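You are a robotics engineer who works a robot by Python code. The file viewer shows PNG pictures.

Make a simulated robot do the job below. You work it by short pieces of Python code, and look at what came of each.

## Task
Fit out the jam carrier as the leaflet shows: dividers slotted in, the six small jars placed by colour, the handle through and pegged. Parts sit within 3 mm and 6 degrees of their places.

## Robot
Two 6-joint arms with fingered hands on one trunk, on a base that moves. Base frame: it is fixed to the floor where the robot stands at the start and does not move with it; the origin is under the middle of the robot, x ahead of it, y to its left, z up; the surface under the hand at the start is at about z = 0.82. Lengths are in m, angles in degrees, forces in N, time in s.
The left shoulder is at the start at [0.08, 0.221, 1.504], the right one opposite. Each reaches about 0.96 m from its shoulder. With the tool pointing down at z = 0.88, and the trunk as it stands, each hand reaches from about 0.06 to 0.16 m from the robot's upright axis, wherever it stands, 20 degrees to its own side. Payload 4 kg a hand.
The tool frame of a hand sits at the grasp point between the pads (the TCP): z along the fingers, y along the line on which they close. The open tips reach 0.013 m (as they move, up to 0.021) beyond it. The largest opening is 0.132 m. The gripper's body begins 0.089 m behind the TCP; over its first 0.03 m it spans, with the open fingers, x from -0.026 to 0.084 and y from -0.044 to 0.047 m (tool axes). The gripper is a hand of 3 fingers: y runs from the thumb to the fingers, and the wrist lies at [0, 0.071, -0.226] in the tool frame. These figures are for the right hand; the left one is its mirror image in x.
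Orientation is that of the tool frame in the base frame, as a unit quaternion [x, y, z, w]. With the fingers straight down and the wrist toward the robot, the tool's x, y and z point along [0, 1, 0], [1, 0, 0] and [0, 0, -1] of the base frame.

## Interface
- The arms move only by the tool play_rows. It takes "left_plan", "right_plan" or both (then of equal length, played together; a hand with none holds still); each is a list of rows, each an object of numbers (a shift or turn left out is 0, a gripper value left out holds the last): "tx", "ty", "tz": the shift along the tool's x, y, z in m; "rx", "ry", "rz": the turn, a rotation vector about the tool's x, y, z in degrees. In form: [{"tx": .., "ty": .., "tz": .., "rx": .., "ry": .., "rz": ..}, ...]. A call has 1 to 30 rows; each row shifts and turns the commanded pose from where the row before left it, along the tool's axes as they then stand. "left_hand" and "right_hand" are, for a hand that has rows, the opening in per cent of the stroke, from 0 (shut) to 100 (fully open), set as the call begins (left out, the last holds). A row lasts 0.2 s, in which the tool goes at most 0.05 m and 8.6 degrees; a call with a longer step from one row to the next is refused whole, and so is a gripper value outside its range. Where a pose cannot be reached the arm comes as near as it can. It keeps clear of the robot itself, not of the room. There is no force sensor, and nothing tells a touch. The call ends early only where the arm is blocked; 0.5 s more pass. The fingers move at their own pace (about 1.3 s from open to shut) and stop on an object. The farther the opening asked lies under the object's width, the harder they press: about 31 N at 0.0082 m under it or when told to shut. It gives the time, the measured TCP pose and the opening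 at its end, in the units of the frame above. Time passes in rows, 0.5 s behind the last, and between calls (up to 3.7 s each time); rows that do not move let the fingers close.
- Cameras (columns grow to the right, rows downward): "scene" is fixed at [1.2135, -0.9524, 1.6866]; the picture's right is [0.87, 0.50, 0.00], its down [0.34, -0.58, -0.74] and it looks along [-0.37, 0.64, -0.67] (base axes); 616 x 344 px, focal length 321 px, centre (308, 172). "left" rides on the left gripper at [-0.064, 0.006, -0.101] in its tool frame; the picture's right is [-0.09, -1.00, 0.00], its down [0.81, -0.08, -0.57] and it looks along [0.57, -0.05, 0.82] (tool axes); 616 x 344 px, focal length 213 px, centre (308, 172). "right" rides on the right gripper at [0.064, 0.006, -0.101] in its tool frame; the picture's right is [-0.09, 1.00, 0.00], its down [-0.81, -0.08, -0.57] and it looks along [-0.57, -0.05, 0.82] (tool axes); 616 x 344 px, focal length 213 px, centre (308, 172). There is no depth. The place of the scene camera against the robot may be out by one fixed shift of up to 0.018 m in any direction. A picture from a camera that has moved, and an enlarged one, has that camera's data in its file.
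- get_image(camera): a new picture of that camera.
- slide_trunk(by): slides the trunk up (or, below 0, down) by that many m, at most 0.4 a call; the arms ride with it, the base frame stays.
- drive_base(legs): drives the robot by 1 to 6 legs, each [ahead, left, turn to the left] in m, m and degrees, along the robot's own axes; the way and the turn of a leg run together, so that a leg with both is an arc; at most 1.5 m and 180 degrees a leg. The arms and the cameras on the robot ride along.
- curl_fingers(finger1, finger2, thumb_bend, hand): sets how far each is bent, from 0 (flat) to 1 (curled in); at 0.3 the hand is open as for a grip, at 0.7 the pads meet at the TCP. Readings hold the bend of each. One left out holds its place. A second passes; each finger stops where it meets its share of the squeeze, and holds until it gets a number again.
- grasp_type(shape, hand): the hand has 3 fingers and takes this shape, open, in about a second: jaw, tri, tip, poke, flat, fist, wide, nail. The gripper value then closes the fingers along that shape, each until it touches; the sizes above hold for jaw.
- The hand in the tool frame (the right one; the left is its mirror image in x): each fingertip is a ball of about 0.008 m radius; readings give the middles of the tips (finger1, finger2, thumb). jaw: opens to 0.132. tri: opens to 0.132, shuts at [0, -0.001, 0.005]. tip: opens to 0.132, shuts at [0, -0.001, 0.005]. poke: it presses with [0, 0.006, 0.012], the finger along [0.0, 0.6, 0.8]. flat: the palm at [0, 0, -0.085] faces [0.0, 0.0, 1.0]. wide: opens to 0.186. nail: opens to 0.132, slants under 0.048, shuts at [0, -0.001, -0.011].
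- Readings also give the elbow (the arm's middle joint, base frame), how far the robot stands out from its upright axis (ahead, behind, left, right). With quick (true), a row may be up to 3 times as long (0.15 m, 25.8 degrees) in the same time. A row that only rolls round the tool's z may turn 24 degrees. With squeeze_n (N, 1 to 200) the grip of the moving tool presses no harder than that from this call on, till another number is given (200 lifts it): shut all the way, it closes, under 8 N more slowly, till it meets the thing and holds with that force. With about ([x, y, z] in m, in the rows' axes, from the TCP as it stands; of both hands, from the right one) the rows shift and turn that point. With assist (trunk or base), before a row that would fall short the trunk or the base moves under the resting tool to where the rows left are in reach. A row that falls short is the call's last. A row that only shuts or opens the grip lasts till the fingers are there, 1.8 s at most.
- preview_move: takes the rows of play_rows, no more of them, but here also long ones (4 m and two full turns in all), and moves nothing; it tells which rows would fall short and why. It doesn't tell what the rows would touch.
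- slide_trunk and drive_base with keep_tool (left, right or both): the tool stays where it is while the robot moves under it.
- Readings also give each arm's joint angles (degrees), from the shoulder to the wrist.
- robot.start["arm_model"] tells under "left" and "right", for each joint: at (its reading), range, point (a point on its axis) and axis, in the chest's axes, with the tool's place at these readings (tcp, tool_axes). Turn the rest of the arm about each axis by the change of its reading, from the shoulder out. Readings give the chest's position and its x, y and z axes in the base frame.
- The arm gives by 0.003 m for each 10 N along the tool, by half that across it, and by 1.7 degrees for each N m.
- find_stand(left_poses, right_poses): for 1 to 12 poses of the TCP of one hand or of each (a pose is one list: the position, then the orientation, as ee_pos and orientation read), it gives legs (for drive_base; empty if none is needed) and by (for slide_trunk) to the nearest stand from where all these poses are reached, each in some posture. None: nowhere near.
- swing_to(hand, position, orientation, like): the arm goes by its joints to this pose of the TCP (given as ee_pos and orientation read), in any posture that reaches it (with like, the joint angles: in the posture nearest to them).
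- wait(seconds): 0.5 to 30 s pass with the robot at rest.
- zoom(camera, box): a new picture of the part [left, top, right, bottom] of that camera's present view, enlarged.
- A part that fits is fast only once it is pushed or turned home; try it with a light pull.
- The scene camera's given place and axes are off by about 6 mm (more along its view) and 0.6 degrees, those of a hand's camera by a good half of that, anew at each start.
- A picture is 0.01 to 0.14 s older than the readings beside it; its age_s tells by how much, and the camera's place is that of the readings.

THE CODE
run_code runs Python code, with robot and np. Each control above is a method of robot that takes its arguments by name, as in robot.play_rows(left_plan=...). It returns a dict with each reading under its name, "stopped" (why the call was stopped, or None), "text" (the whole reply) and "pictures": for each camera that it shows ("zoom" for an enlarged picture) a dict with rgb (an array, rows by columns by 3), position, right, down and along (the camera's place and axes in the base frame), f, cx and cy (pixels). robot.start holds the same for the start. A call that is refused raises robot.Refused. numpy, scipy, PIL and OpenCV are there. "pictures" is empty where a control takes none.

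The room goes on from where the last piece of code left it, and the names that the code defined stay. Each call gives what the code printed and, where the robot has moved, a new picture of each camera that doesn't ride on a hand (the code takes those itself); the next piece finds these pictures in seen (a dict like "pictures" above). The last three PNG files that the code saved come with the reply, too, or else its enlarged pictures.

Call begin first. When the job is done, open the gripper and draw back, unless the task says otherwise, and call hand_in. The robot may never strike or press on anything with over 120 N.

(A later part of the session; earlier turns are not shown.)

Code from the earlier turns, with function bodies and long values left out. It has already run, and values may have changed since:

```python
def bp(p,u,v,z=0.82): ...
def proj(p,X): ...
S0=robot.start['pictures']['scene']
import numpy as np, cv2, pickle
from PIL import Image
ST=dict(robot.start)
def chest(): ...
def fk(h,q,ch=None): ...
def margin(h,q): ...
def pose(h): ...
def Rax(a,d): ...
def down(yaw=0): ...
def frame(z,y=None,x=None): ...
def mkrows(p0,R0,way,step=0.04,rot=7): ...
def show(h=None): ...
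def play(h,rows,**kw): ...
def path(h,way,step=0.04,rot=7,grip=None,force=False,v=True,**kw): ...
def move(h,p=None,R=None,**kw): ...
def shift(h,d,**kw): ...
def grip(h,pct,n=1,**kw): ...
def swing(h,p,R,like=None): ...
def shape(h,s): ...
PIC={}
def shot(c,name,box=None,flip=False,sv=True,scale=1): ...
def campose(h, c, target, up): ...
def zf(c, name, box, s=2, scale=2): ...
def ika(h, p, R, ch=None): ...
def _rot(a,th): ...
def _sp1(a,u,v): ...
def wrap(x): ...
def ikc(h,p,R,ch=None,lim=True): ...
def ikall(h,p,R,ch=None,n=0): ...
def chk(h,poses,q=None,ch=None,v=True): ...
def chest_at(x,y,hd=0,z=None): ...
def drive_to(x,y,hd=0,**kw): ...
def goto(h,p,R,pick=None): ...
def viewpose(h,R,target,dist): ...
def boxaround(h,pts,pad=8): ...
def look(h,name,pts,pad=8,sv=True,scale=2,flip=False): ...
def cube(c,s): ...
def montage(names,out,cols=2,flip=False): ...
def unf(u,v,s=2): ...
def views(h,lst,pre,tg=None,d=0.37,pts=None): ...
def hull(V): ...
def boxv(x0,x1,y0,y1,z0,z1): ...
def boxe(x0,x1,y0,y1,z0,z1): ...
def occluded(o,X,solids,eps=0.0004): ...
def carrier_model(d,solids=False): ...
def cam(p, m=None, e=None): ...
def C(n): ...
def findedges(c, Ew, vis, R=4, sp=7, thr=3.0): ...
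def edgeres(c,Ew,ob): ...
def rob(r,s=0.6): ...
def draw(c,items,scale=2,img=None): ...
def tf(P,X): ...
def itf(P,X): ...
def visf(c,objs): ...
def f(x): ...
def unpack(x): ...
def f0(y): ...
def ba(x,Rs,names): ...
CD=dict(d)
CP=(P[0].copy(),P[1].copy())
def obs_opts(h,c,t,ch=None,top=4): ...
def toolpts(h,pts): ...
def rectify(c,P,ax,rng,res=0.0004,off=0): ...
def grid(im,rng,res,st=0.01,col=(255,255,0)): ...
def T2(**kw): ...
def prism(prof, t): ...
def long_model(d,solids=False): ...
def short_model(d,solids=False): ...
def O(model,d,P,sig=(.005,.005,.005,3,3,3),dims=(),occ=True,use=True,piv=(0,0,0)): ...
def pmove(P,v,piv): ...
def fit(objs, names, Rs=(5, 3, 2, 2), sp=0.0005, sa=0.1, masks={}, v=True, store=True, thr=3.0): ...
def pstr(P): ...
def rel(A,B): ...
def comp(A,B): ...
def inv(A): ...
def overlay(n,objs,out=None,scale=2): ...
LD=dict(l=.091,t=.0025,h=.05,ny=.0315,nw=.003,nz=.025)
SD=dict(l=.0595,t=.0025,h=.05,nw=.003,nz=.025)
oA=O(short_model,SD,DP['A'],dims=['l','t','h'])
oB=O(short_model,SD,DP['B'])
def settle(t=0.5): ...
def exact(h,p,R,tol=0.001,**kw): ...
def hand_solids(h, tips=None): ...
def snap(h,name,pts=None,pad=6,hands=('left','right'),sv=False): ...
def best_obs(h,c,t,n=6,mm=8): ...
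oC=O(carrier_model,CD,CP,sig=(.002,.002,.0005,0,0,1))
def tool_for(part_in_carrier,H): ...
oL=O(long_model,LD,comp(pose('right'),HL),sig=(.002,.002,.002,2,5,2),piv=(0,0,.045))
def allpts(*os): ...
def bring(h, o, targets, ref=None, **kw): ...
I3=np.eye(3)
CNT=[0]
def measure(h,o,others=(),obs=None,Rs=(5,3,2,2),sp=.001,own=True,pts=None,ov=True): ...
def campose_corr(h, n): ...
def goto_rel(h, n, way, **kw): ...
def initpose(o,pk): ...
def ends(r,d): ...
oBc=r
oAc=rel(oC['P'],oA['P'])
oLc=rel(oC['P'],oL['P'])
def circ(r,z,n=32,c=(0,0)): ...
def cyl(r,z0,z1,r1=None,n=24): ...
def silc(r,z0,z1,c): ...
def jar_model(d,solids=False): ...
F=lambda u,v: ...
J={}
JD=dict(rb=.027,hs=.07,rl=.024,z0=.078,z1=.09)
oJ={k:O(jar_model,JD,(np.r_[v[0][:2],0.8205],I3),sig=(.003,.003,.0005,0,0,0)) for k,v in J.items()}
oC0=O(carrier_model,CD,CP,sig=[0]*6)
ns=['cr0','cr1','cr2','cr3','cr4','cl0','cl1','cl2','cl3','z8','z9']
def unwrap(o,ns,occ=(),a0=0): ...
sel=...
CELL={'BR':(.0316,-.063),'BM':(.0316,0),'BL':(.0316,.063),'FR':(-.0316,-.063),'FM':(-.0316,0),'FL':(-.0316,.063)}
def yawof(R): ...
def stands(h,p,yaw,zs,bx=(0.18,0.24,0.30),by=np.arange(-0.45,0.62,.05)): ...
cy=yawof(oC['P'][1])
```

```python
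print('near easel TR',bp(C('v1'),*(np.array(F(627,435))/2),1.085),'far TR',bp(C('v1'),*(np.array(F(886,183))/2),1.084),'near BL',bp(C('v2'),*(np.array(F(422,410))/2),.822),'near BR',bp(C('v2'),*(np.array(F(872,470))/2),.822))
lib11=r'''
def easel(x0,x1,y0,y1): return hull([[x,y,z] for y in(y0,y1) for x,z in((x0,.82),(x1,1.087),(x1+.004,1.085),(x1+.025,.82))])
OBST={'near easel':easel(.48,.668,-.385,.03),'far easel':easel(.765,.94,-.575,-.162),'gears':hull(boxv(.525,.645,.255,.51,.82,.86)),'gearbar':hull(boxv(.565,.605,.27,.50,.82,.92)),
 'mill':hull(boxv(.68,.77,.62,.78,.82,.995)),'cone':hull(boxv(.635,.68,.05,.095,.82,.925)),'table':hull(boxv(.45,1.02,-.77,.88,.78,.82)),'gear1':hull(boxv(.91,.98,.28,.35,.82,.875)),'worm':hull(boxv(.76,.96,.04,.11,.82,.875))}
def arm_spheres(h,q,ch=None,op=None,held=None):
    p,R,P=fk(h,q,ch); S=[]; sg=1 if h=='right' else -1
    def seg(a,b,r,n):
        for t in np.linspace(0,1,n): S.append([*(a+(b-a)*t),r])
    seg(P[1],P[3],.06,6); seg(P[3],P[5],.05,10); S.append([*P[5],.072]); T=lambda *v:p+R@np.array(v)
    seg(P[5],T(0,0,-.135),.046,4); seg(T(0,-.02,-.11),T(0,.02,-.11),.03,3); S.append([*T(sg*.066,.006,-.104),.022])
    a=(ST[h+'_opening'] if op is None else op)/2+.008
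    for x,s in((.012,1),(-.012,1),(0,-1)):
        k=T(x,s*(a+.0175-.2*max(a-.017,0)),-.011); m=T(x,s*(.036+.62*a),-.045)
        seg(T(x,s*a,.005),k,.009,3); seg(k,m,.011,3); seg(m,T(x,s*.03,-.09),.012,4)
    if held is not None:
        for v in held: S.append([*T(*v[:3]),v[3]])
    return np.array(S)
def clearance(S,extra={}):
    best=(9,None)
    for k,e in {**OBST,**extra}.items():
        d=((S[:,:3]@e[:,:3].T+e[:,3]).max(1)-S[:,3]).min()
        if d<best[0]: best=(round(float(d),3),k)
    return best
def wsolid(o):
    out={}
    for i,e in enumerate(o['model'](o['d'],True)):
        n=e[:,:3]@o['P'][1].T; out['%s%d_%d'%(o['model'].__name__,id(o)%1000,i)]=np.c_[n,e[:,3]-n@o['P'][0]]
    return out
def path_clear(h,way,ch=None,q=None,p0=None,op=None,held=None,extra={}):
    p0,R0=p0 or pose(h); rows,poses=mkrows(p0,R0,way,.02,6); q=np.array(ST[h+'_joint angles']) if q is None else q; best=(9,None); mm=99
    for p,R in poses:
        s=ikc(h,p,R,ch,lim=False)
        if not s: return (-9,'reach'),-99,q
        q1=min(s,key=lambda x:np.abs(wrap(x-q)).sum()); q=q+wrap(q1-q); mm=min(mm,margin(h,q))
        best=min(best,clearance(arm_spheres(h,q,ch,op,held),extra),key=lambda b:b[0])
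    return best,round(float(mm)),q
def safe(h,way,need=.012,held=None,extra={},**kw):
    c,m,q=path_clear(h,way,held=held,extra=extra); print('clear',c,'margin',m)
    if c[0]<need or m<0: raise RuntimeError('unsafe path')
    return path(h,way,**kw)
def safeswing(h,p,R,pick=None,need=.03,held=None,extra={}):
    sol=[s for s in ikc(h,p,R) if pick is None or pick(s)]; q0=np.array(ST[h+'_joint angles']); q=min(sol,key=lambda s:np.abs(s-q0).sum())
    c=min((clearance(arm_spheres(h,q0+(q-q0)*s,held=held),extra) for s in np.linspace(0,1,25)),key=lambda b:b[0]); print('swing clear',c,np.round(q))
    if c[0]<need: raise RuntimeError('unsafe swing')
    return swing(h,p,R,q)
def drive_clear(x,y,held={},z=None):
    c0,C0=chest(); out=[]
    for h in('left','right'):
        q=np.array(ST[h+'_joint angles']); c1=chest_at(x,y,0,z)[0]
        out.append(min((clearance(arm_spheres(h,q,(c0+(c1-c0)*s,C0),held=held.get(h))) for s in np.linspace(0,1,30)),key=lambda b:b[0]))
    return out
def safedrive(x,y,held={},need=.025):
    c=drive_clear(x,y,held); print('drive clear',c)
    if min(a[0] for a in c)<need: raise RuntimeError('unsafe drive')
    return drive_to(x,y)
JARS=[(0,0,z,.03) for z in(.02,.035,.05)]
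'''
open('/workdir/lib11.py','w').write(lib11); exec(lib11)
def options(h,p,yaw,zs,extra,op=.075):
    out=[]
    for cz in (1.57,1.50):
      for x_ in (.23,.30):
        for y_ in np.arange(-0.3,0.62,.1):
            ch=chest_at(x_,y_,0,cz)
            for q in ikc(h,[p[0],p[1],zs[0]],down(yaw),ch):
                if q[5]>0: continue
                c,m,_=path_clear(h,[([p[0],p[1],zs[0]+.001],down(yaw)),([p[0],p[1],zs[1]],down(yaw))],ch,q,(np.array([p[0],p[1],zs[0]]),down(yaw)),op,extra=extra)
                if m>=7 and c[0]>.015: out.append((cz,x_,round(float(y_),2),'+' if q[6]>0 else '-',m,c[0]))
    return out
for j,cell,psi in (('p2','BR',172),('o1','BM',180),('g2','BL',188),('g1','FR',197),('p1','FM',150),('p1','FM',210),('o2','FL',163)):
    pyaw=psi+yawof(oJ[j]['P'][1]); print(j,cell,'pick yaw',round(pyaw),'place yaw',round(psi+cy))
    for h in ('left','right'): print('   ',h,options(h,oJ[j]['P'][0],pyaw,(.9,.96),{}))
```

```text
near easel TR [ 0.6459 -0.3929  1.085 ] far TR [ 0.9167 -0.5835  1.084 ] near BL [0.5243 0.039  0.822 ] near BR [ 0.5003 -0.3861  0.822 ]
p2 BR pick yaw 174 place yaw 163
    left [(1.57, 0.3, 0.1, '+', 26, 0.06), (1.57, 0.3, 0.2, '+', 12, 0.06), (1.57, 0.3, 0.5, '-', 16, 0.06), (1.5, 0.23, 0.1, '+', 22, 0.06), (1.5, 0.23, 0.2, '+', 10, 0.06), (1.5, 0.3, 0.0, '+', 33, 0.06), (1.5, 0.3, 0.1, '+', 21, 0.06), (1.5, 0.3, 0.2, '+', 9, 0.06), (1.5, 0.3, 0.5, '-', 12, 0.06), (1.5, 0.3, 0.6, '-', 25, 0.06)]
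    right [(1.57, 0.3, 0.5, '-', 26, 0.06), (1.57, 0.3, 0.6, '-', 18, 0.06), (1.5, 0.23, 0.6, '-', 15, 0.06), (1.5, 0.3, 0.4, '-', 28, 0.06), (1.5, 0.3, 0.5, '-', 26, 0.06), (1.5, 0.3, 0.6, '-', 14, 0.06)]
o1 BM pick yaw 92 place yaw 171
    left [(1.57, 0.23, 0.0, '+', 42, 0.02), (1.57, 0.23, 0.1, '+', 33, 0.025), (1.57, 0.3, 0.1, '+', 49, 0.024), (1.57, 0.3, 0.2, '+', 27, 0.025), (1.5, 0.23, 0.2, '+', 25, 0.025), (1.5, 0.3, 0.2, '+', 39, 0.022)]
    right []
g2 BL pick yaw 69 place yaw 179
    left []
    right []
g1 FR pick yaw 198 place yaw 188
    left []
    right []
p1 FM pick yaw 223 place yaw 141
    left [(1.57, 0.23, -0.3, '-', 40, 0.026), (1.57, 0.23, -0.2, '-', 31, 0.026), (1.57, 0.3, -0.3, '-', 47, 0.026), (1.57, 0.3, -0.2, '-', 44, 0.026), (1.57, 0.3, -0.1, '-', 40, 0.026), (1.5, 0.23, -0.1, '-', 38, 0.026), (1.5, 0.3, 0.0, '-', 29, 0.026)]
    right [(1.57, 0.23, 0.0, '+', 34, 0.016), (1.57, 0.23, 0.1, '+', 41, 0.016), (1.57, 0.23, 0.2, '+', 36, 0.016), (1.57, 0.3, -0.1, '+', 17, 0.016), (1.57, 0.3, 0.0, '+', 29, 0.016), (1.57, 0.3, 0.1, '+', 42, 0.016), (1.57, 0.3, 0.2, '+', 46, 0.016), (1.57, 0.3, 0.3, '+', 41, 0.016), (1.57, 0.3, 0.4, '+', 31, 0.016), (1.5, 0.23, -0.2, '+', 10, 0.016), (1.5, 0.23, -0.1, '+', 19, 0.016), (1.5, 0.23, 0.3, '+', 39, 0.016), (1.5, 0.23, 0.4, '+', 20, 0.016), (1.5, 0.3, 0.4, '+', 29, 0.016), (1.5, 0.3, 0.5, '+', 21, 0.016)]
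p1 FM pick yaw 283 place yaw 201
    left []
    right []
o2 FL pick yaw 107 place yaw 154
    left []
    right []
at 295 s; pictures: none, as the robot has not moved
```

```python
def easel2(BL,BR,TL,TR): return hull([[*BL,.82],[*BR,.82],[*TL,1.087],[*TR,1.087],[TL[0]+.004,TL[1],1.085],[TR[0]+.004,TR[1],1.085],[TL[0]+.025,TL[1],.82],[TR[0]+.025,TR[1],.82]])
OBST['near easel']=easel2((.520,.041),(.496,-.388),(.669,.03),(.645,-.395)); OBST['far easel']=easel2((.788,-.152),(.764,-.575),(.94,-.162),(.916,-.585))
print('worm',T2(cr4=(1100,412),m25c=(1017,163)),T2(cr4=(1138,330),m25c=(1040,80)))
def options(h,p,yaw,zs,extra,op=.075,cmin=.004,xs=(.23,.30),czs=(1.57,1.50)):
    out=[]
    for cz in czs:
      for x_ in xs:
        for y_ in np.arange(-0.3,0.62,.1):
            ch=chest_at(x_,y_,0,cz)
            for q in ikc(h,[p[0],p[1],zs[0]],down(yaw),ch):
                if q[5]>0: continue
                c,m,_=path_clear(h,[([p[0],p[1],zs[0]+.001],down(yaw)),([p[0],p[1],zs[1]],down(yaw))],ch,q,(np.array([p[0],p[1],zs[0]]),down(yaw)),op,extra=extra)
                if m>=7 and c[0]>cmin: out.append((cz,x_,round(float(y_),2),'+' if q[6]>0 else '-',m,c))
    return out
for j,psi,kw in (('g2',188,dict(xs=(.30,.35),czs=(1.5,1.42))),('g1',197,dict(czs=(1.57,))),('o2',163,dict(czs=(1.57,),xs=(.15,.23)))):
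    pyaw=psi+yawof(oJ[j]['P'][1]); print(j,'pick yaw',round(pyaw))
    for h in ('left','right'): print('   ',h,options(h,oJ[j]['P'][0],pyaw,(.9,.96),{},**kw))
```

```text
worm (array([0.7541, 0.0735, 0.8569]), [[-0.0, -0.0], [0.0, 0.0]]) (array([0.8034, 0.0851, 0.8727]), [[0.0, 0.1], [-0.1, -0.1]])
g2 pick yaw 69
    left [(1.5, 0.3, 0.2, '+', 9, (0.012, 'gear1')), (1.5, 0.3, 0.3, '+', 15, (0.012, 'gear1')), (1.5, 0.3, 0.4, '+', 22, (0.012, 'gear1')), (1.5, 0.35, 0.3, '+', 10, (0.012, 'gear1')), (1.5, 0.35, 0.4, '+', 18, (0.012, 'gear1')), (1.5, 0.35, 0.5, '+', 27, (0.012, 'gear1')), (1.42, 0.3, 0.4, '+', 12, (0.012, 'gear1')), (1.42, 0.3, 0.5, '+', 22, (0.012, 'gear1')), (1.42, 0.35, 0.4, '+', 8, (0.012, 'gear1')), (1.42, 0.35, 0.5, '+', 17, (0.012, 'gear1')), (1.42, 0.35, 0.6, '+', 29, (0.012, 'gear1'))]
    right [(1.5, 0.3, 0.6, '-', 7, (0.012, 'gear1'))]
g1 pick yaw 198
    left []
    right []
o2 pick yaw 107
    left [(1.57, 0.15, -0.3, '+', 8, (0.011, 'cone')), (1.57, 0.15, -0.2, '+', 12, (0.011, 'cone')), (1.57, 0.15, -0.1, '+', 19, (0.011, 'cone')), (1.57, 0.15, 0.0, '+', 29, (0.011, 'cone')), (1.57, 0.15, 0.1, '+', 39, (0.011, 'cone')), (1.57, 0.15, 0.2, '+', 44, (0.011, 'cone')), (1.57, 0.15, 0.3, '+', 33, (0.011, 'cone')), (1.57, 0.15, 0.4, '+', 25, (0.011, 'cone')), (1.57, 0.23, -0.1, '+', 16, (0.011, 'cone')), (1.57, 0.23, 0.0, '+', 29, (0.011, 'cone')), (1.57, 0.23, 0.1, '+', 37, (0.011, 'cone')), (1.57, 0.23, 0.2, '+', 37, (0.011, 'cone')), (1.57, 0.23, 0.3, '+', 24, (0.011, 'cone')), (1.57, 0.23, 0.4, '+', 15, (0.011, 'cone')), (1.57, 0.23, 0.5, '+', 10, (0.011, 'cone'))]
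    right [(1.57, 0.15, 0.1, '-', 8, (0.011, 'cone')), (1.57, 0.15, 0.2, '-', 10, (0.011, 'cone')), (1.57, 0.15, 0.3, '-', 16, (0.011, 'cone')), (1.57, 0.15, 0.4, '-', 25, (0.011, 'cone')), (1.57, 0.15, 0.5, '-', 35, (0.011, 'cone')), (1.57, 0.15, 0.6, '-', 44, (0.011, 'cone')), (1.57, 0.23, 0.3, '-', 12, (0.011, 'cone')), (1.57, 0.23, 0.4, '-', 24, (0.011, 'cone')), (1.57, 0.23, 0.5, '-', 36, (0.011, 'cone')), (1.57, 0.23, 0.6, '-', 40, (0.011, 'cone'))]
at 295 s; pictures: none, as the robot has not moved
```

```python
OBST['cone']=np.c_[cyl(.024,.82,.925,.012)[:,:3],cyl(.024,.82,.925,.012)[:,3]-cyl(.024,.82,.925,.012)[:,:3]@[.6577,.0733,0]]
def carr(): return {'carrier':hull(tf(oC['P'],boxv(-.069,.069,-.104,.104,0,.063))),**{k:v for k,v in wsolid(oC).items()}}
def jars_except(*ks):
    out={}
    for k,o in oJ.items():
        if k not in ks: out.update({k+str(i):e for i,e in enumerate(wsolid(o).values())})
    return out
for j,psi in (('p1',172),('g1',197)):
    pyaw=psi+yawof(oJ[j]['P'][1]); print(j,round(pyaw),options('left',oJ[j]['P'][0],pyaw,(.9,.96),{**carr(),**jars_except(j)},czs=(1.57,),op=.066))
safe('right',[([0.80,0.28,1.11],down(250)),([0.72,0.10,1.20],down(228))],extra=carr())
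shape('left','jaw'); grip('left',50)
safe('left',[([0.68,0.58,1.20],down(-135))])
```

```text
p1 245 [(1.57, 0.23, -0.3, '-', 25, (0.013, 'far easel')), (1.57, 0.3, -0.3, '-', 37, (0.013, 'far easel')), (1.57, 0.3, -0.2, '-', 31, (0.013, 'far easel')), (1.57, 0.3, -0.1, '-', 28, (0.013, 'far easel'))]
g1 198 [(1.57, 0.23, -0.1, '-', 15, (0.008, 'carrier_model40_20')), (1.57, 0.23, 0.0, '-', 32, (0.008, 'carrier_model40_20')), (1.57, 0.23, 0.1, '-', 45, (0.008, 'carrier_model40_20')), (1.57, 0.23, 0.2, '-', 44, (0.008, 'carrier_model40_20')), (1.57, 0.23, 0.3, '-', 33, (0.009, 'carrier_model40_22')), (1.57, 0.3, -0.3, '+', 10, (0.008, 'carrier_model40_20')), (1.57, 0.3, -0.1, '-', 16, (0.008, 'carrier_model40_20')), (1.57, 0.3, 0.0, '-', 35, (0.008, 'carrier_model40_20')), (1.57, 0.3, 0.1, '-', 44, (0.008, 'carrier_model40_20')), (1.57, 0.3, 0.2, '-', 39, (0.009, 'carrier_model40_22')), (1.57, 0.3, 0.3, '-', 38, (0.009, 'carrier_model40_22'))]
clear (0.051, 'carrier_model40_8') margin 8
right at [0.7203 0.0975 1.199 ] err mm [ 0.3 -2.5 -1. ] deg [-0.  -0.1  0.2] open 0.0131 q [  10.   10.    0.  125.   35. -107.  141.] t 297.6
left open 0.0655 bend [0.5, 0.5, 0.5] tips [[-0.0118, 0.0404, 0.0051], [0.0121, 0.0408, 0.0057], [0.0001, -0.0415, 0.0049]] None
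clear (0.063, 'mill') margin 9
left at [0.6786 0.5827 1.2004] err mm [-1.4  2.7  0.4] deg [-0.  -0.1  0.1] open 0.0656 q [  -4.    4.    0.  133.  -30. -105. -148.] t 302.8
at 303 s; pictures: scene
```

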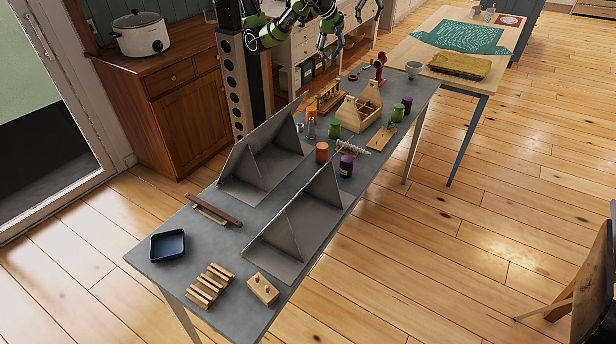

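```python
safedrive(0.28,-0.15)
pj=oJ['p1']['P'][0]; ex={**carr(),**jars_except('p1')}
safe('left',[([0.82,0.02,1.16],down(230)),([0.835,-0.02,1.03],down(238))],extra=ex,step=.03); settle()
jp=lambda o: tf(o['P'],boxv(-.03,.03,-.03,.03,0,.08))
snap('left','j0',jp(oJ['p1']),pad=12)
safe('left',[(pj+[0,0,.078+.045],down(240))],extra=ex,step=.02); settle()
snap('left','j1',jp(oJ['p1']),pad=12)
oJ['p1']['sig']=np.array([.003,.003,.001,0,0,0]); fit([oJ['p1']],['j0','j1'],sp=.0008,Rs=(10,6,4,2,2))
overlay('j0',[oJ['p1']]); overlay('j1',[oJ['p1']]); Image.fromarray(unwrap(oJ['p1'],['j0'])).save('u.png')
```

```text
drive clear [(0.096, 'near easel'), (0.1, 'near easel')]
base [0.2841, -0.1457, 0.9] None t 306.0
clear (0.064, 'near easel') margin 10
left at [ 0.8361 -0.0229  1.0336] err mm [ 1.1 -2.9  3.6] deg [0.3 0.3 0.1] open 0.0656 q [ -20.   13.    0.   90.  -39.  -92. -108.] t 308.5
clear (0.016, 'far easel') margin 25
left at [ 0.8956 -0.071   0.9426] err mm [ 0.5  0.5 -2.3] deg [-0.2 -0.4 -0.1] open 0.0656 q [-23.  27.   0.  55. -41. -78. -90.] t 310.7
fit [('j0', 76, 0.22), ('j1', 107, 0.24)] {}
   jar_model [894.2 -70.9 822.2] mm  ypr [73.  0.  0.] sd [0.6  0.6  0.52 0.   0.   0.  ]
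at 311 s; pictures: scene, j0.png, j1.png, u.png
```

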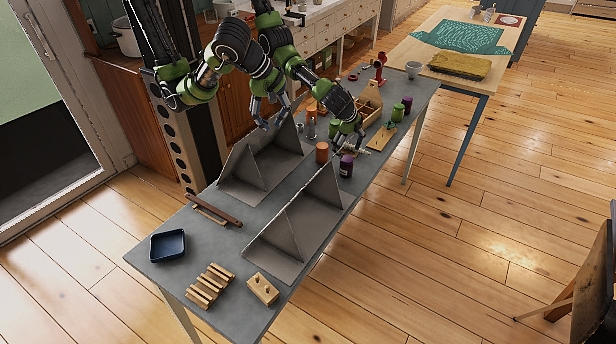

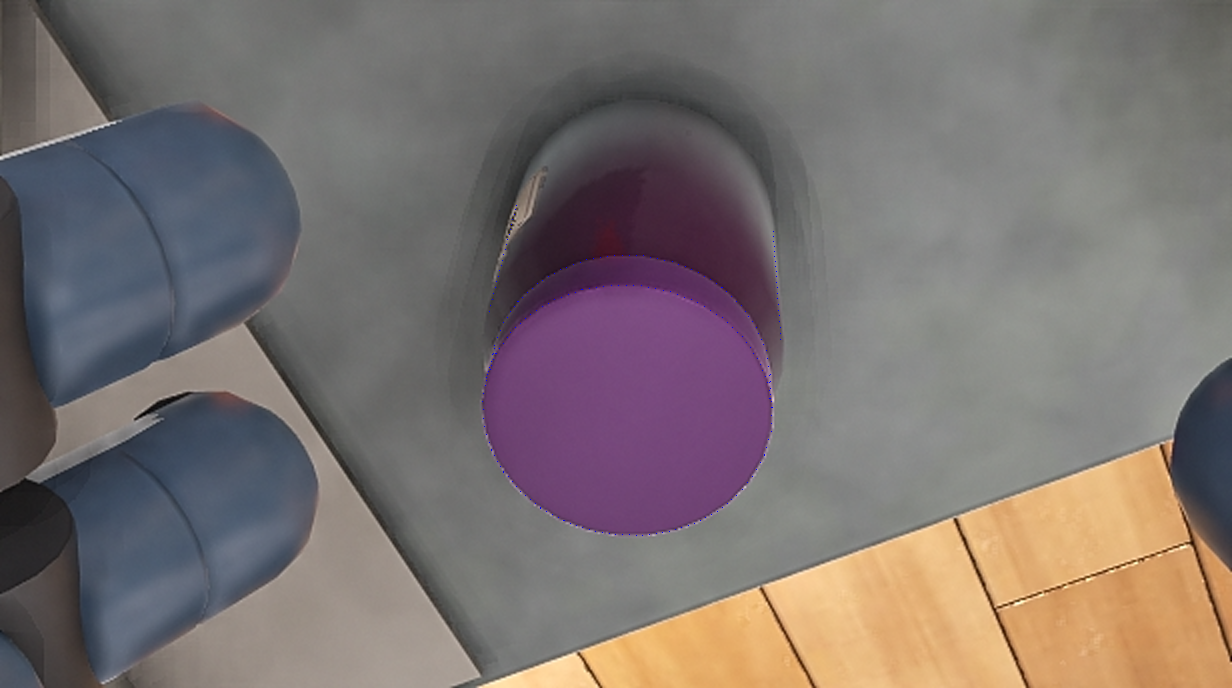

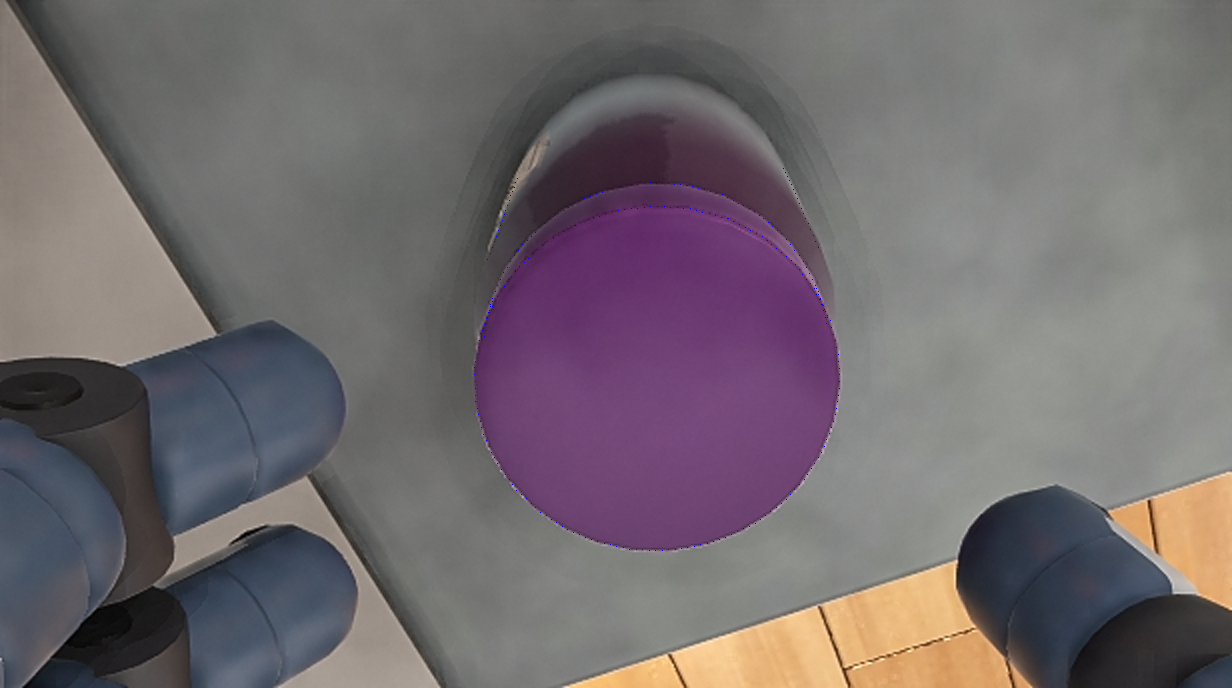

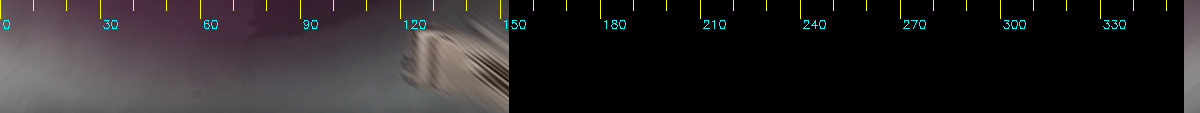

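```python
def scene_zoom(name,pts,pad=4,sv=True):
    uv=proj(S0,np.array(pts)); l,t=uv.min(0)-pad; r,b=uv.max(0)+pad; w=max(r-l,(b-t)*616/344,104); hh=w*344/616; cx,cy=(l+r)/2,(t+b)/2
    p=shot('scene',name,[cx-w/2,cy-hh/2,cx+w/2,cy+hh/2],sv=sv,scale=2); p['occ']=[(pose(k),hand_solids(k)) for k in('left','right')]; return p
def jar_grasp_pose(o,yaw,dz=-0.0005):
    R=down(yaw); return o['P'][0]+[0,0,JD['z1']+dz]+R[:,1]*0.00115,R
oJ['p1']['P']=(oJ['p1']['P'][0],Rax('z',70))
G=jar_grasp_pose(oJ['p1'],241); print(path_clear('left',[G],extra=ex)[:2])
goto_rel('left','j1',[(G[0]+[0,0,.03],G[1]),G],step=.008)
snap('left','j2'); scene_zoom('js',jp(oJ['p1'])); overlay('j2',[oJ['p1']])
```

```text
((0.014, 'far easel'), 36)
left at [ 0.8965 -0.0716  0.9024] err mm [ 3. -0.  2.] deg [-0.  -0.1 -0.1] open 0.0656 q [-23.  30.   0.  41. -42. -72. -83.] t 312.8
at 313 s; pictures: scene, js.png, j2.png
```

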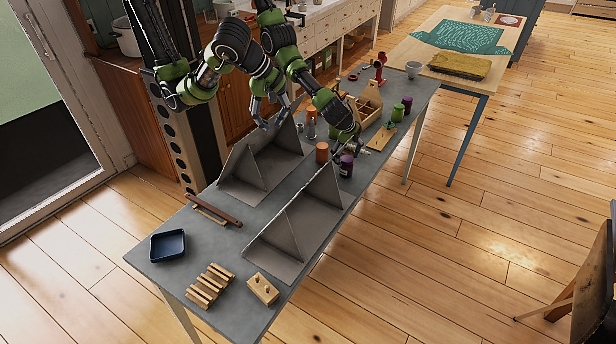

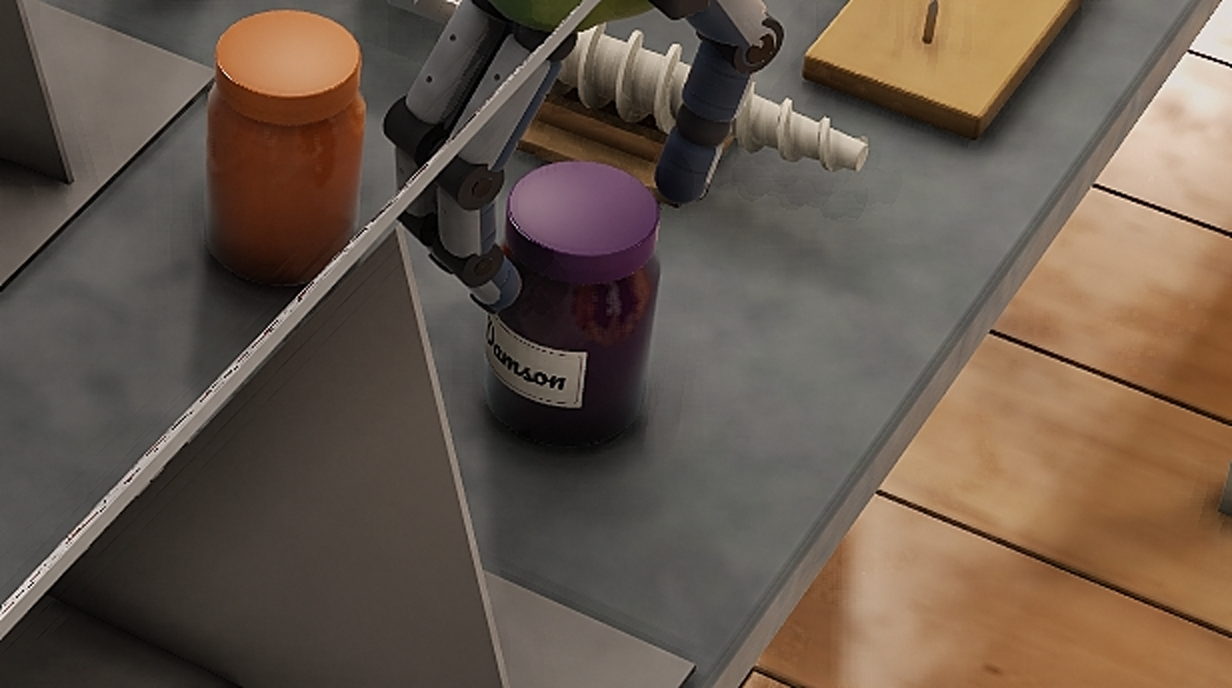

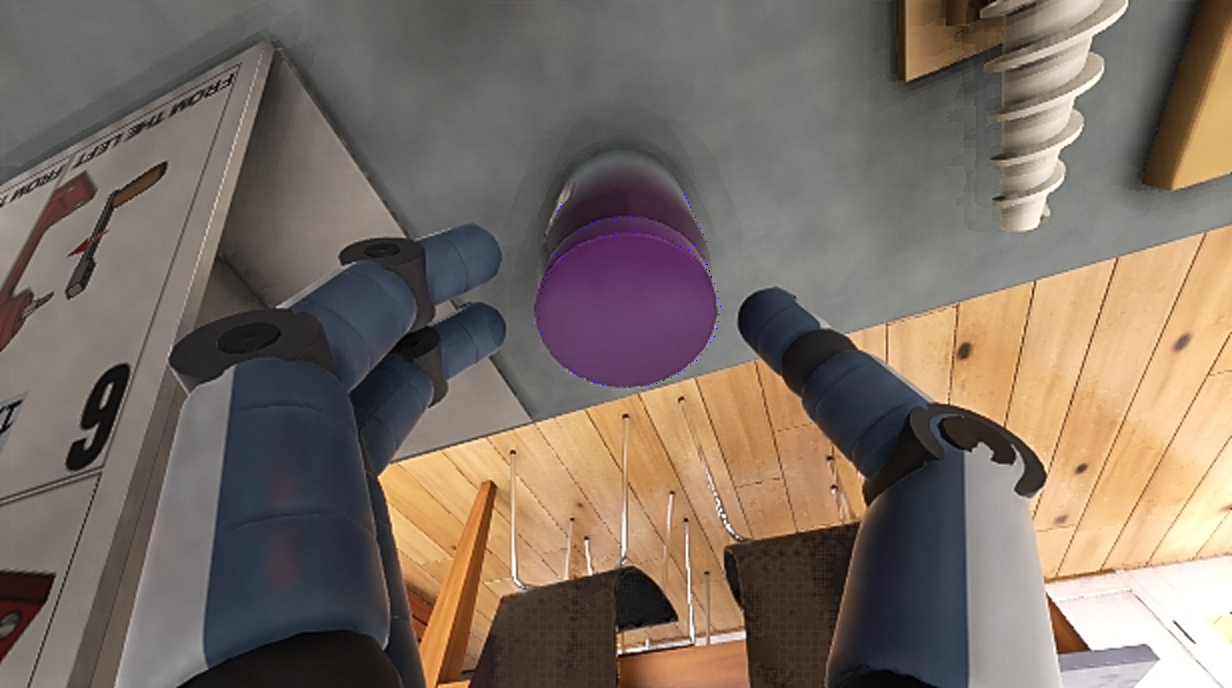

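```python
def inhand(h,o,name,sig=None,Rs=(6,4,2,2),others=()):
    s=o['sig'].copy()
    if sig is not None: o['sig']=np.array(sig,float)
    fit([o]+list(others),[name],sp=1e-6,sa=1e-4,Rs=Rs,v=False); o['sig']=s
    return rel(PIC[name]['poses'][h],o['P'])
def drawtips(n,h,im,tips=None,r=.008):
    c=C(n); P=PIC[n]['poses'][h]
    for t in (ST[h+'_fingertips'] if tips is None else tips):
        X=tf(P,np.array(t)); u,v=proj(c,X)*2; rr=2*c['f']*r/((X-c['position'])@c['along']); cv2.circle(im,(int(u),int(v)),int(rr),(255,255,0),1)
    return im
def jstr(H): return 'lid top in tool %s mm, tilt %s'%((tf(H,[0,0,JD['z1']])*1000).round(1),np.degrees(H[1][:2,2]).round(1))
oj=oJ['p1']; snap('left','j3',toolpts('left',boxv(-.03,.03,-.055,.055,-.01,.05)),pad=2)
H=inhand('left',oj,'j3',sig=(.003,.003,.003,.2,.2,0)); print(jstr(H))
Image.fromarray(drawtips('j3','left',overlay('j3',[oj],False))).save('j3.png')
```

```text
lid top in tool [-0.5  0.6  0.2] mm, tilt [0.1 0. ]
at 313 s; pictures: j3.png
```

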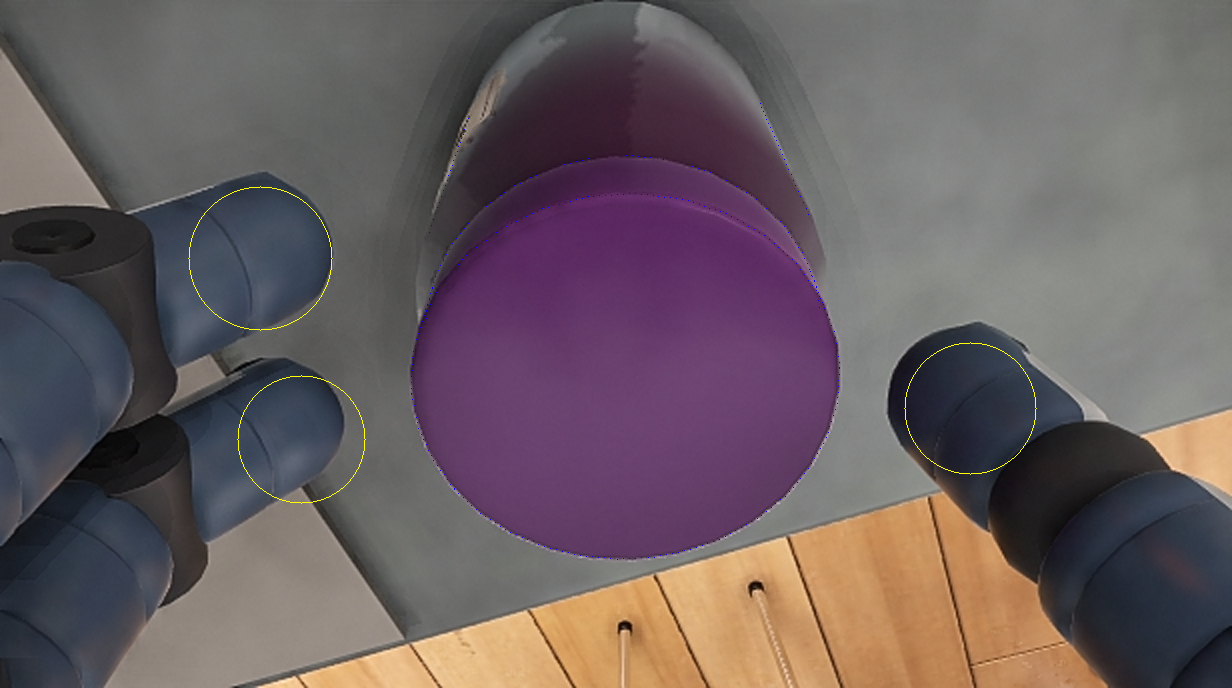

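```python
JB=lambda h: toolpts(h,boxv(-.03,.03,-.055,.055,-.01,.06))
grip('left',0,squeeze_n=20); settle()
snap('left','j4',JB('left'),pad=2); H=inhand('left',oj,'j4',sig=(.003,.003,.002,2,2,0)); print(jstr(H))
shift('left',[0,0,.02],step=.005); settle(); oj['P']=comp(pose('left'),H); oj['piv']=np.array([0,0,.073])
snap('left','j5',JB('left'),pad=2); H=inhand('left',oj,'j5',sig=(.003,.003,.002,2,2,0)); print(jstr(H),ST['left_opening'],ST['left_fingertips'])
overlay('j5',[oj]); scene_zoom('js',jp(oj));
```

```text
left open 0.0403 bend [0.59, 0.59, 0.56] tips [[-0.012, 0.0263, 0.0053], [0.0119, 0.0268, 0.0056], [0.0008, -0.0303, 0.0026]] None
lid top in tool [-1.4  0.5 -1. ] mm, tilt [0.9 1.1]
left at [ 0.8934 -0.0712  0.921 ] err mm [-1.4  0.4  0.1] deg [0. 0. 0.] open 0.0403 q [-23.  28.   0.  49. -41. -76. -86.] t 317.3
lid top in tool [-0.1  0.8 -0.9] mm, tilt [0.6 1.3] 0.0403 [[-0.0117, 0.0273, 0.0047], [0.0119, 0.0268, 0.0056], [0.0008, -0.0303, 0.0026]]
at 318 s; pictures: scene, j5.png, js.png
```

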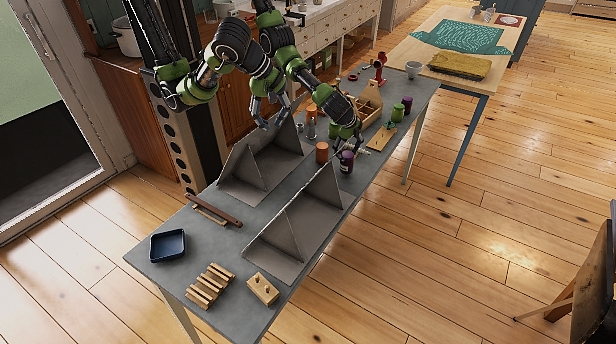

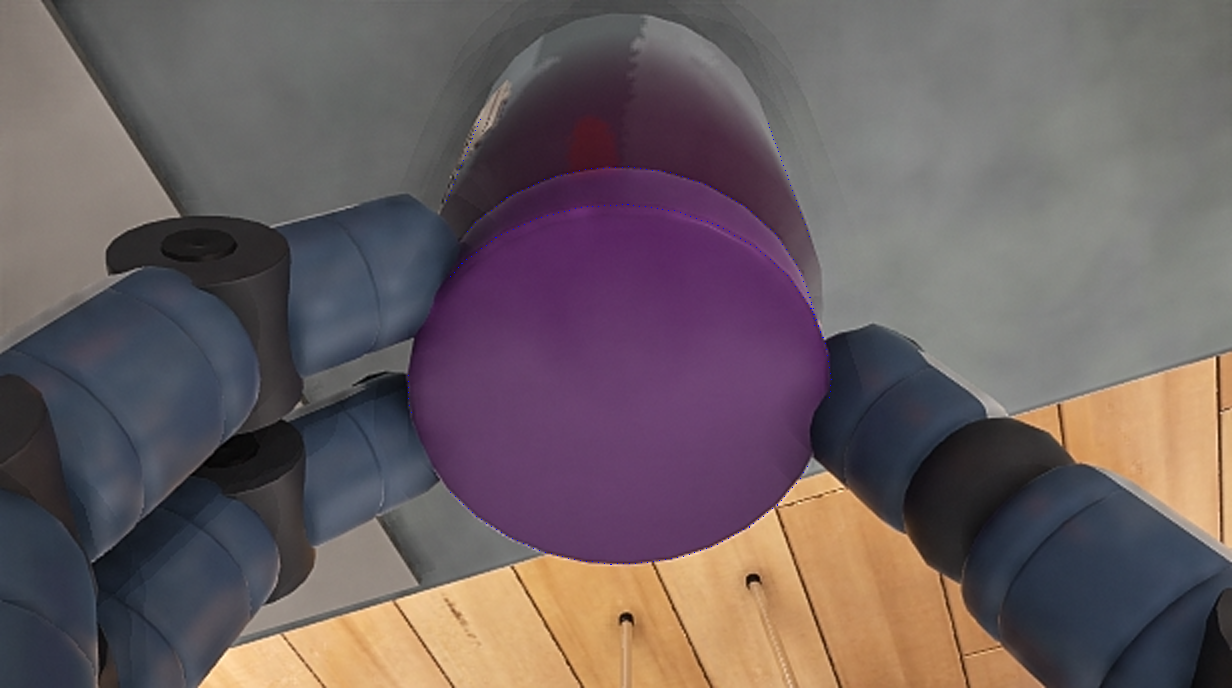

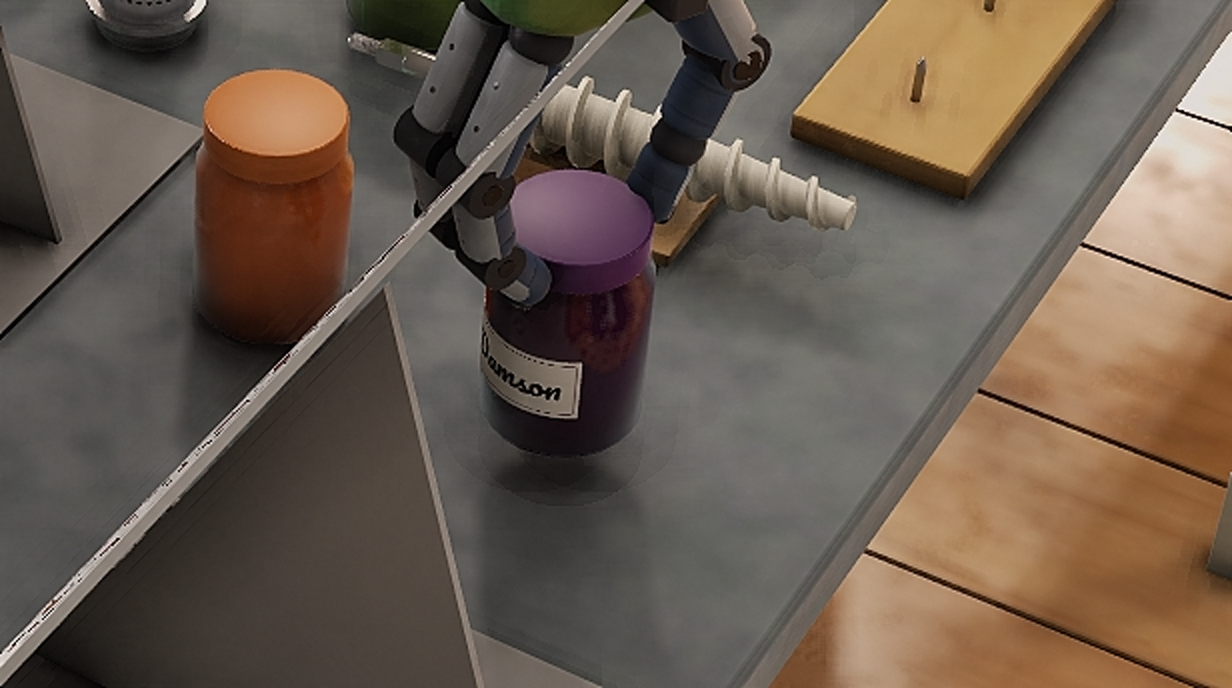

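```python
HJ=H
safe('left',[([0.885,-0.05,1.0],down(238)),([0.83,0.05,1.13],down(228))],extra=ex,held=JARS,step=.025,rot=5)
safedrive(0.28,0.42,held={'left':JARS})
def sync():
    for o,r in ((oL,oLc),(oA,oAc),(oB,oBc)): o['P']=comp(oC['P'],r)
def full_model(d,solids=False):
    parts=((carrier_model,CD,(np.zeros(3),I3)),(long_model,LD,oLc),(short_model,SD,oAc),(short_model,SD,oBc))
    if solids:
        out=[]
        for m,dd,P in parts:
            for e in m(dd,True): n=e[:,:3]@P[1].T; out.append(np.c_[n,e[:,3]-n@P[0]])
        return out
    return np.concatenate([tf(P,m(dd)) for m,dd,P in parts])
_FE,_FS=full_model(None),full_model(None,True)
def crate_model(d,solids=False): return _FS if solids else _FE
oC['model']=crate_model
oj['P']=comp(pose('left'),HJ)
def jway(h,o,targets): 
    H=rel(pose(h),o['P']); return [comp(comp(oC['P'],(np.array(p,float),R)),inv(H)) for p,R in targets]
cx_,cy_=CELL['BR']
tg=[([cx_,cy_+.03,.20],I3),([cx_,cy_+.004,.175],I3),([cx_,cy_+.004,.085],I3)]
print(path_clear('left',jway('left',oj,tg),held=JARS,extra=carr()))
print(path_clear('left',jway('left',oj,tg+[([cx_,cy_,.008],I3)]),extra=carr(),op=.045))
```

```text
clear (0.027, 'far easel') margin 20
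left at [0.8287 0.048  1.1297] err mm [-1.3 -2.  -0.3] deg [0.  0.  0.1] open 0.0403 q [ -11.   11.    0.  109.  -34.  -96. -132.] t 321.3
drive clear [(0.056, 'mill'), (0.116, 'near easel')]
base [0.2821, 0.4197, -0.2] None t 324.8
((0.003, 'crate_model40_21'), 14, array([ -42.4905,   22.7103,    0.    ,   68.0603,  -17.5663,  -55.7904, -149.9216]))
((0.001, 'crate_model40_21'), 14, array([ -42.874 ,   26.9381,    0.    ,   48.1788,  -22.6285,  -41.1931, -142.2798]))
at 325 s; pictures: scene
```

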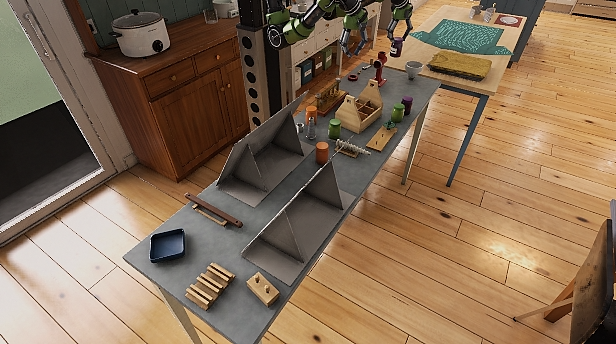

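```python
def obs_search(h,cs,t,extra={},n=6,mm=8,cmin=.03):
    q0=np.array(ST[h+'_joint angles']); L=[]
    for c in cs:
        for o in obs_opts(h,np.array(c,float),t):
            if o[0]>mm:
                cl=clearance(arm_spheres(h,o[4],op=.132),extra)
                if cl[0]>cmin: L.append(o+(cl,c))
    L.sort(key=lambda o:np.abs(o[4]-q0).sum()-2*min(o[0],25))
    for o in L[:n]: print(o[6],o[0],o[1],'tcp',o[2].round(3),'q',np.round(o[4]),o[5])
    return L
L=obs_search('right',[[0.52,0.18,1.12],[0.55,0.14,1.18],[0.5,0.25,1.1],[0.95,0.05,1.15],[1.0,0.1,1.15]],[0.80,0.30,0.88],carr(),n=10)
show()
```

```text
[0.95, 0.05, 1.15] 32 0 tcp [0.907 0.122 1.065] q [ 16.  25.   0.  76.  39. -83. 133.] (0.082, 'near easel')
[0.95, 0.05, 1.15] 25 15 tcp [0.906 0.121 1.065] q [ 13.  28.   0.  73.  27. -84. 147.] (0.095, 'crate_model40_20')
[1.0, 0.1, 1.15] 32 15 tcp [0.94  0.158 1.064] q [  8.  35.   0.  62.  29. -83. 136.] (0.092, 'crate_model40_20')
[1.0, 0.1, 1.15] 30 0 tcp [0.942 0.159 1.063] q [ 12.  33.   0.  63.  41. -85. 122.] (0.102, 'crate_model40_21')
[0.95, 0.05, 1.15] 30 -15 tcp [0.908 0.123 1.065] q [ 20.  24.   0.  76.  51. -85. 118.] (0.086, 'near easel')
[1.0, 0.1, 1.15] 23 30 tcp [0.939 0.157 1.064] q [  5.  39.   0.  55.  17. -82. 149.] (0.091, 'crate_model40_20')
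[1.0, 0.1, 1.15] 26 -15 tcp [0.942 0.16  1.064] q [ 15.  33.   0.  61.  52. -89. 108.] (0.099, 'near easel')
[0.95, 0.05, 1.15] 25 -30 tcp [0.909 0.124 1.065] q [ 23.  24.   0.  72.  62. -90. 103.] (0.079, 'near easel')
[0.95, 0.05, 1.15] 12 30 tcp [0.904 0.121 1.065] q [ 10.  32.   0.  67.  15. -85. 160.] (0.093, 'crate_model40_22')
[1.0, 0.1, 1.15] 21 -30 tcp [0.943 0.161 1.064] q [ 18.  35.   0.  54.  62. -94.  92.] (0.106, 'near easel')
left p [0.832  0.6015 1.1293] z [ 0.003  0.001 -1.   ] y [-0.684 -0.729 -0.003] open 0.0403 q [ -11.   11.    0.  109.  -34.  -96. -132.]
right p [0.7765 0.1797 1.199 ] z [ 0.005  0.002 -1.   ] y [-0.676 -0.737 -0.005] open 0.0131 q [  10.   10.    0.  125.   35. -107.  141.]
at 325 s; pictures: none, as the robot has not moved
```

```python
def armarm(ql,qr,opl=None,opr=None):
    A=arm_spheres('left',ql,op=opl); B=arm_spheres('right',qr,op=opr)
    return round(float((np.linalg.norm(A[:,None,:3]-B[None,:,:3],axis=2)-A[:,None,3]-B[None,:,3]).min()),3)
o=[o for o in obs_search('right',[[1.03,0.10,1.15]],[0.80,0.29,0.89],carr(),n=3) if o[1]==0][0]
for t in tg+[([cx_,cy_,.008],I3)]:
    q=[q for q in ikc('left',*jway('left',oj,[t])[0]) if q[5]<0][0]; print(armarm(q,o[4],opr=.132))
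safe('right',[(o[2],o[3])],extra=carr(),grip=100,step=.03)
```

```text
[1.03, 0.1, 1.15] 32 15 tcp [0.962 0.154 1.067] q [  9.  43.   0.  47.  31. -83. 129.] (0.121, 'crate_model40_21')
[1.03, 0.1, 1.15] 29 0 tcp [0.963 0.155 1.067] q [ 12.  42.   0.  49.  43. -86. 115.] (0.129, 'near easel')
[1.03, 0.1, 1.15] 30 30 tcp [0.961 0.153 1.068] q [  6.  48.   0.  40.  20. -80. 142.] (0.114, 'crate_model40_20')
0.07
0.044
0.072
0.118
clear (0.093, 'near easel') margin 10
right at [0.9647 0.1582 1.0659] err mm [ 1.4  3.  -1.4] deg [-0.1  0.   0.1] open 0.1314 q [ 12.  40.   0.  51.  43. -87. 116.] t 327.6
at 328 s; pictures: scene
```

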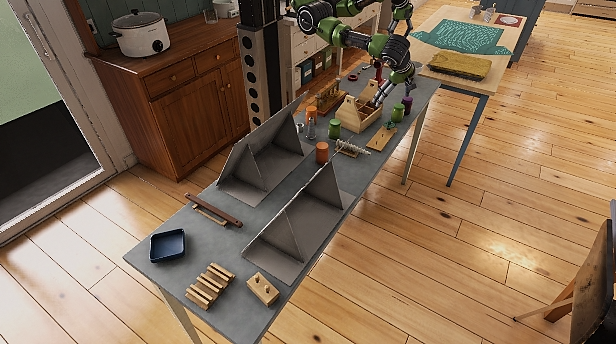

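```python
oj['sig']=np.array([.002,.002,.002,1.5,1.5,0]); oj['piv']=np.array([0,0,.073]); oj['P']=comp(pose('left'),HJ)
def jrep(r): return 'bottom %s top %s'%((r[0]*1000).round(1),(tf(r,[0,0,JD['z1']])*1000).round(1))
def jmeasure(h,o,others=(),obs=True,Rs=(8,5,3,2,2)):
    k2='left' if h=='right' else 'right'; CNT[0]+=1; k='m%d'%CNT[0]; ns=[k+'c',k+'d']
    snap(h,k+'c'); snap(h,k+'d',JB(h),pad=2)
    if obs: snap(k2,k+'a',allpts(oC,o),pad=3); snap(k2,k+'b',jp(o),pad=3); ns+=[k+'a',k+'b']
    fit([oC,o]+list(others),ns,sp=.001,sa=.12,Rs=Rs,v=False); r=rel(oC['P'],o['P']); print(k,jrep(r),'| carrier',pstr(oC['P']))
    overlay(k+'c',[oC,o]+list(others),'oc')
    if obs: overlay(k+'a',[oC,o]+list(others),'ob')
    return r
bring('left',oj,[([cx_,cy_+.04,.20],I3),([cx_,cy_+.008,.18],I3),([cx_,cy_+.008,.085],I3)],step=.02,rot=5)
r=jmeasure('left',oj)
```

```text
left reading-aim mm [-2.3 -1.2 -1.5] deg [-0.1 -0.1  0.1] open 0.0403 q [ -43.   22.    0.   70.  -18.  -56. -149.] t 333.2
m26 bottom [ 29.8 -58.3  81.9] top [ 31.8 -58.8 160.1] | carrier [784.3 321.2 822.5] mm  ypr [-9.5  0.   0. ]
at 333 s; pictures: scene, oc.png, ob.png
```

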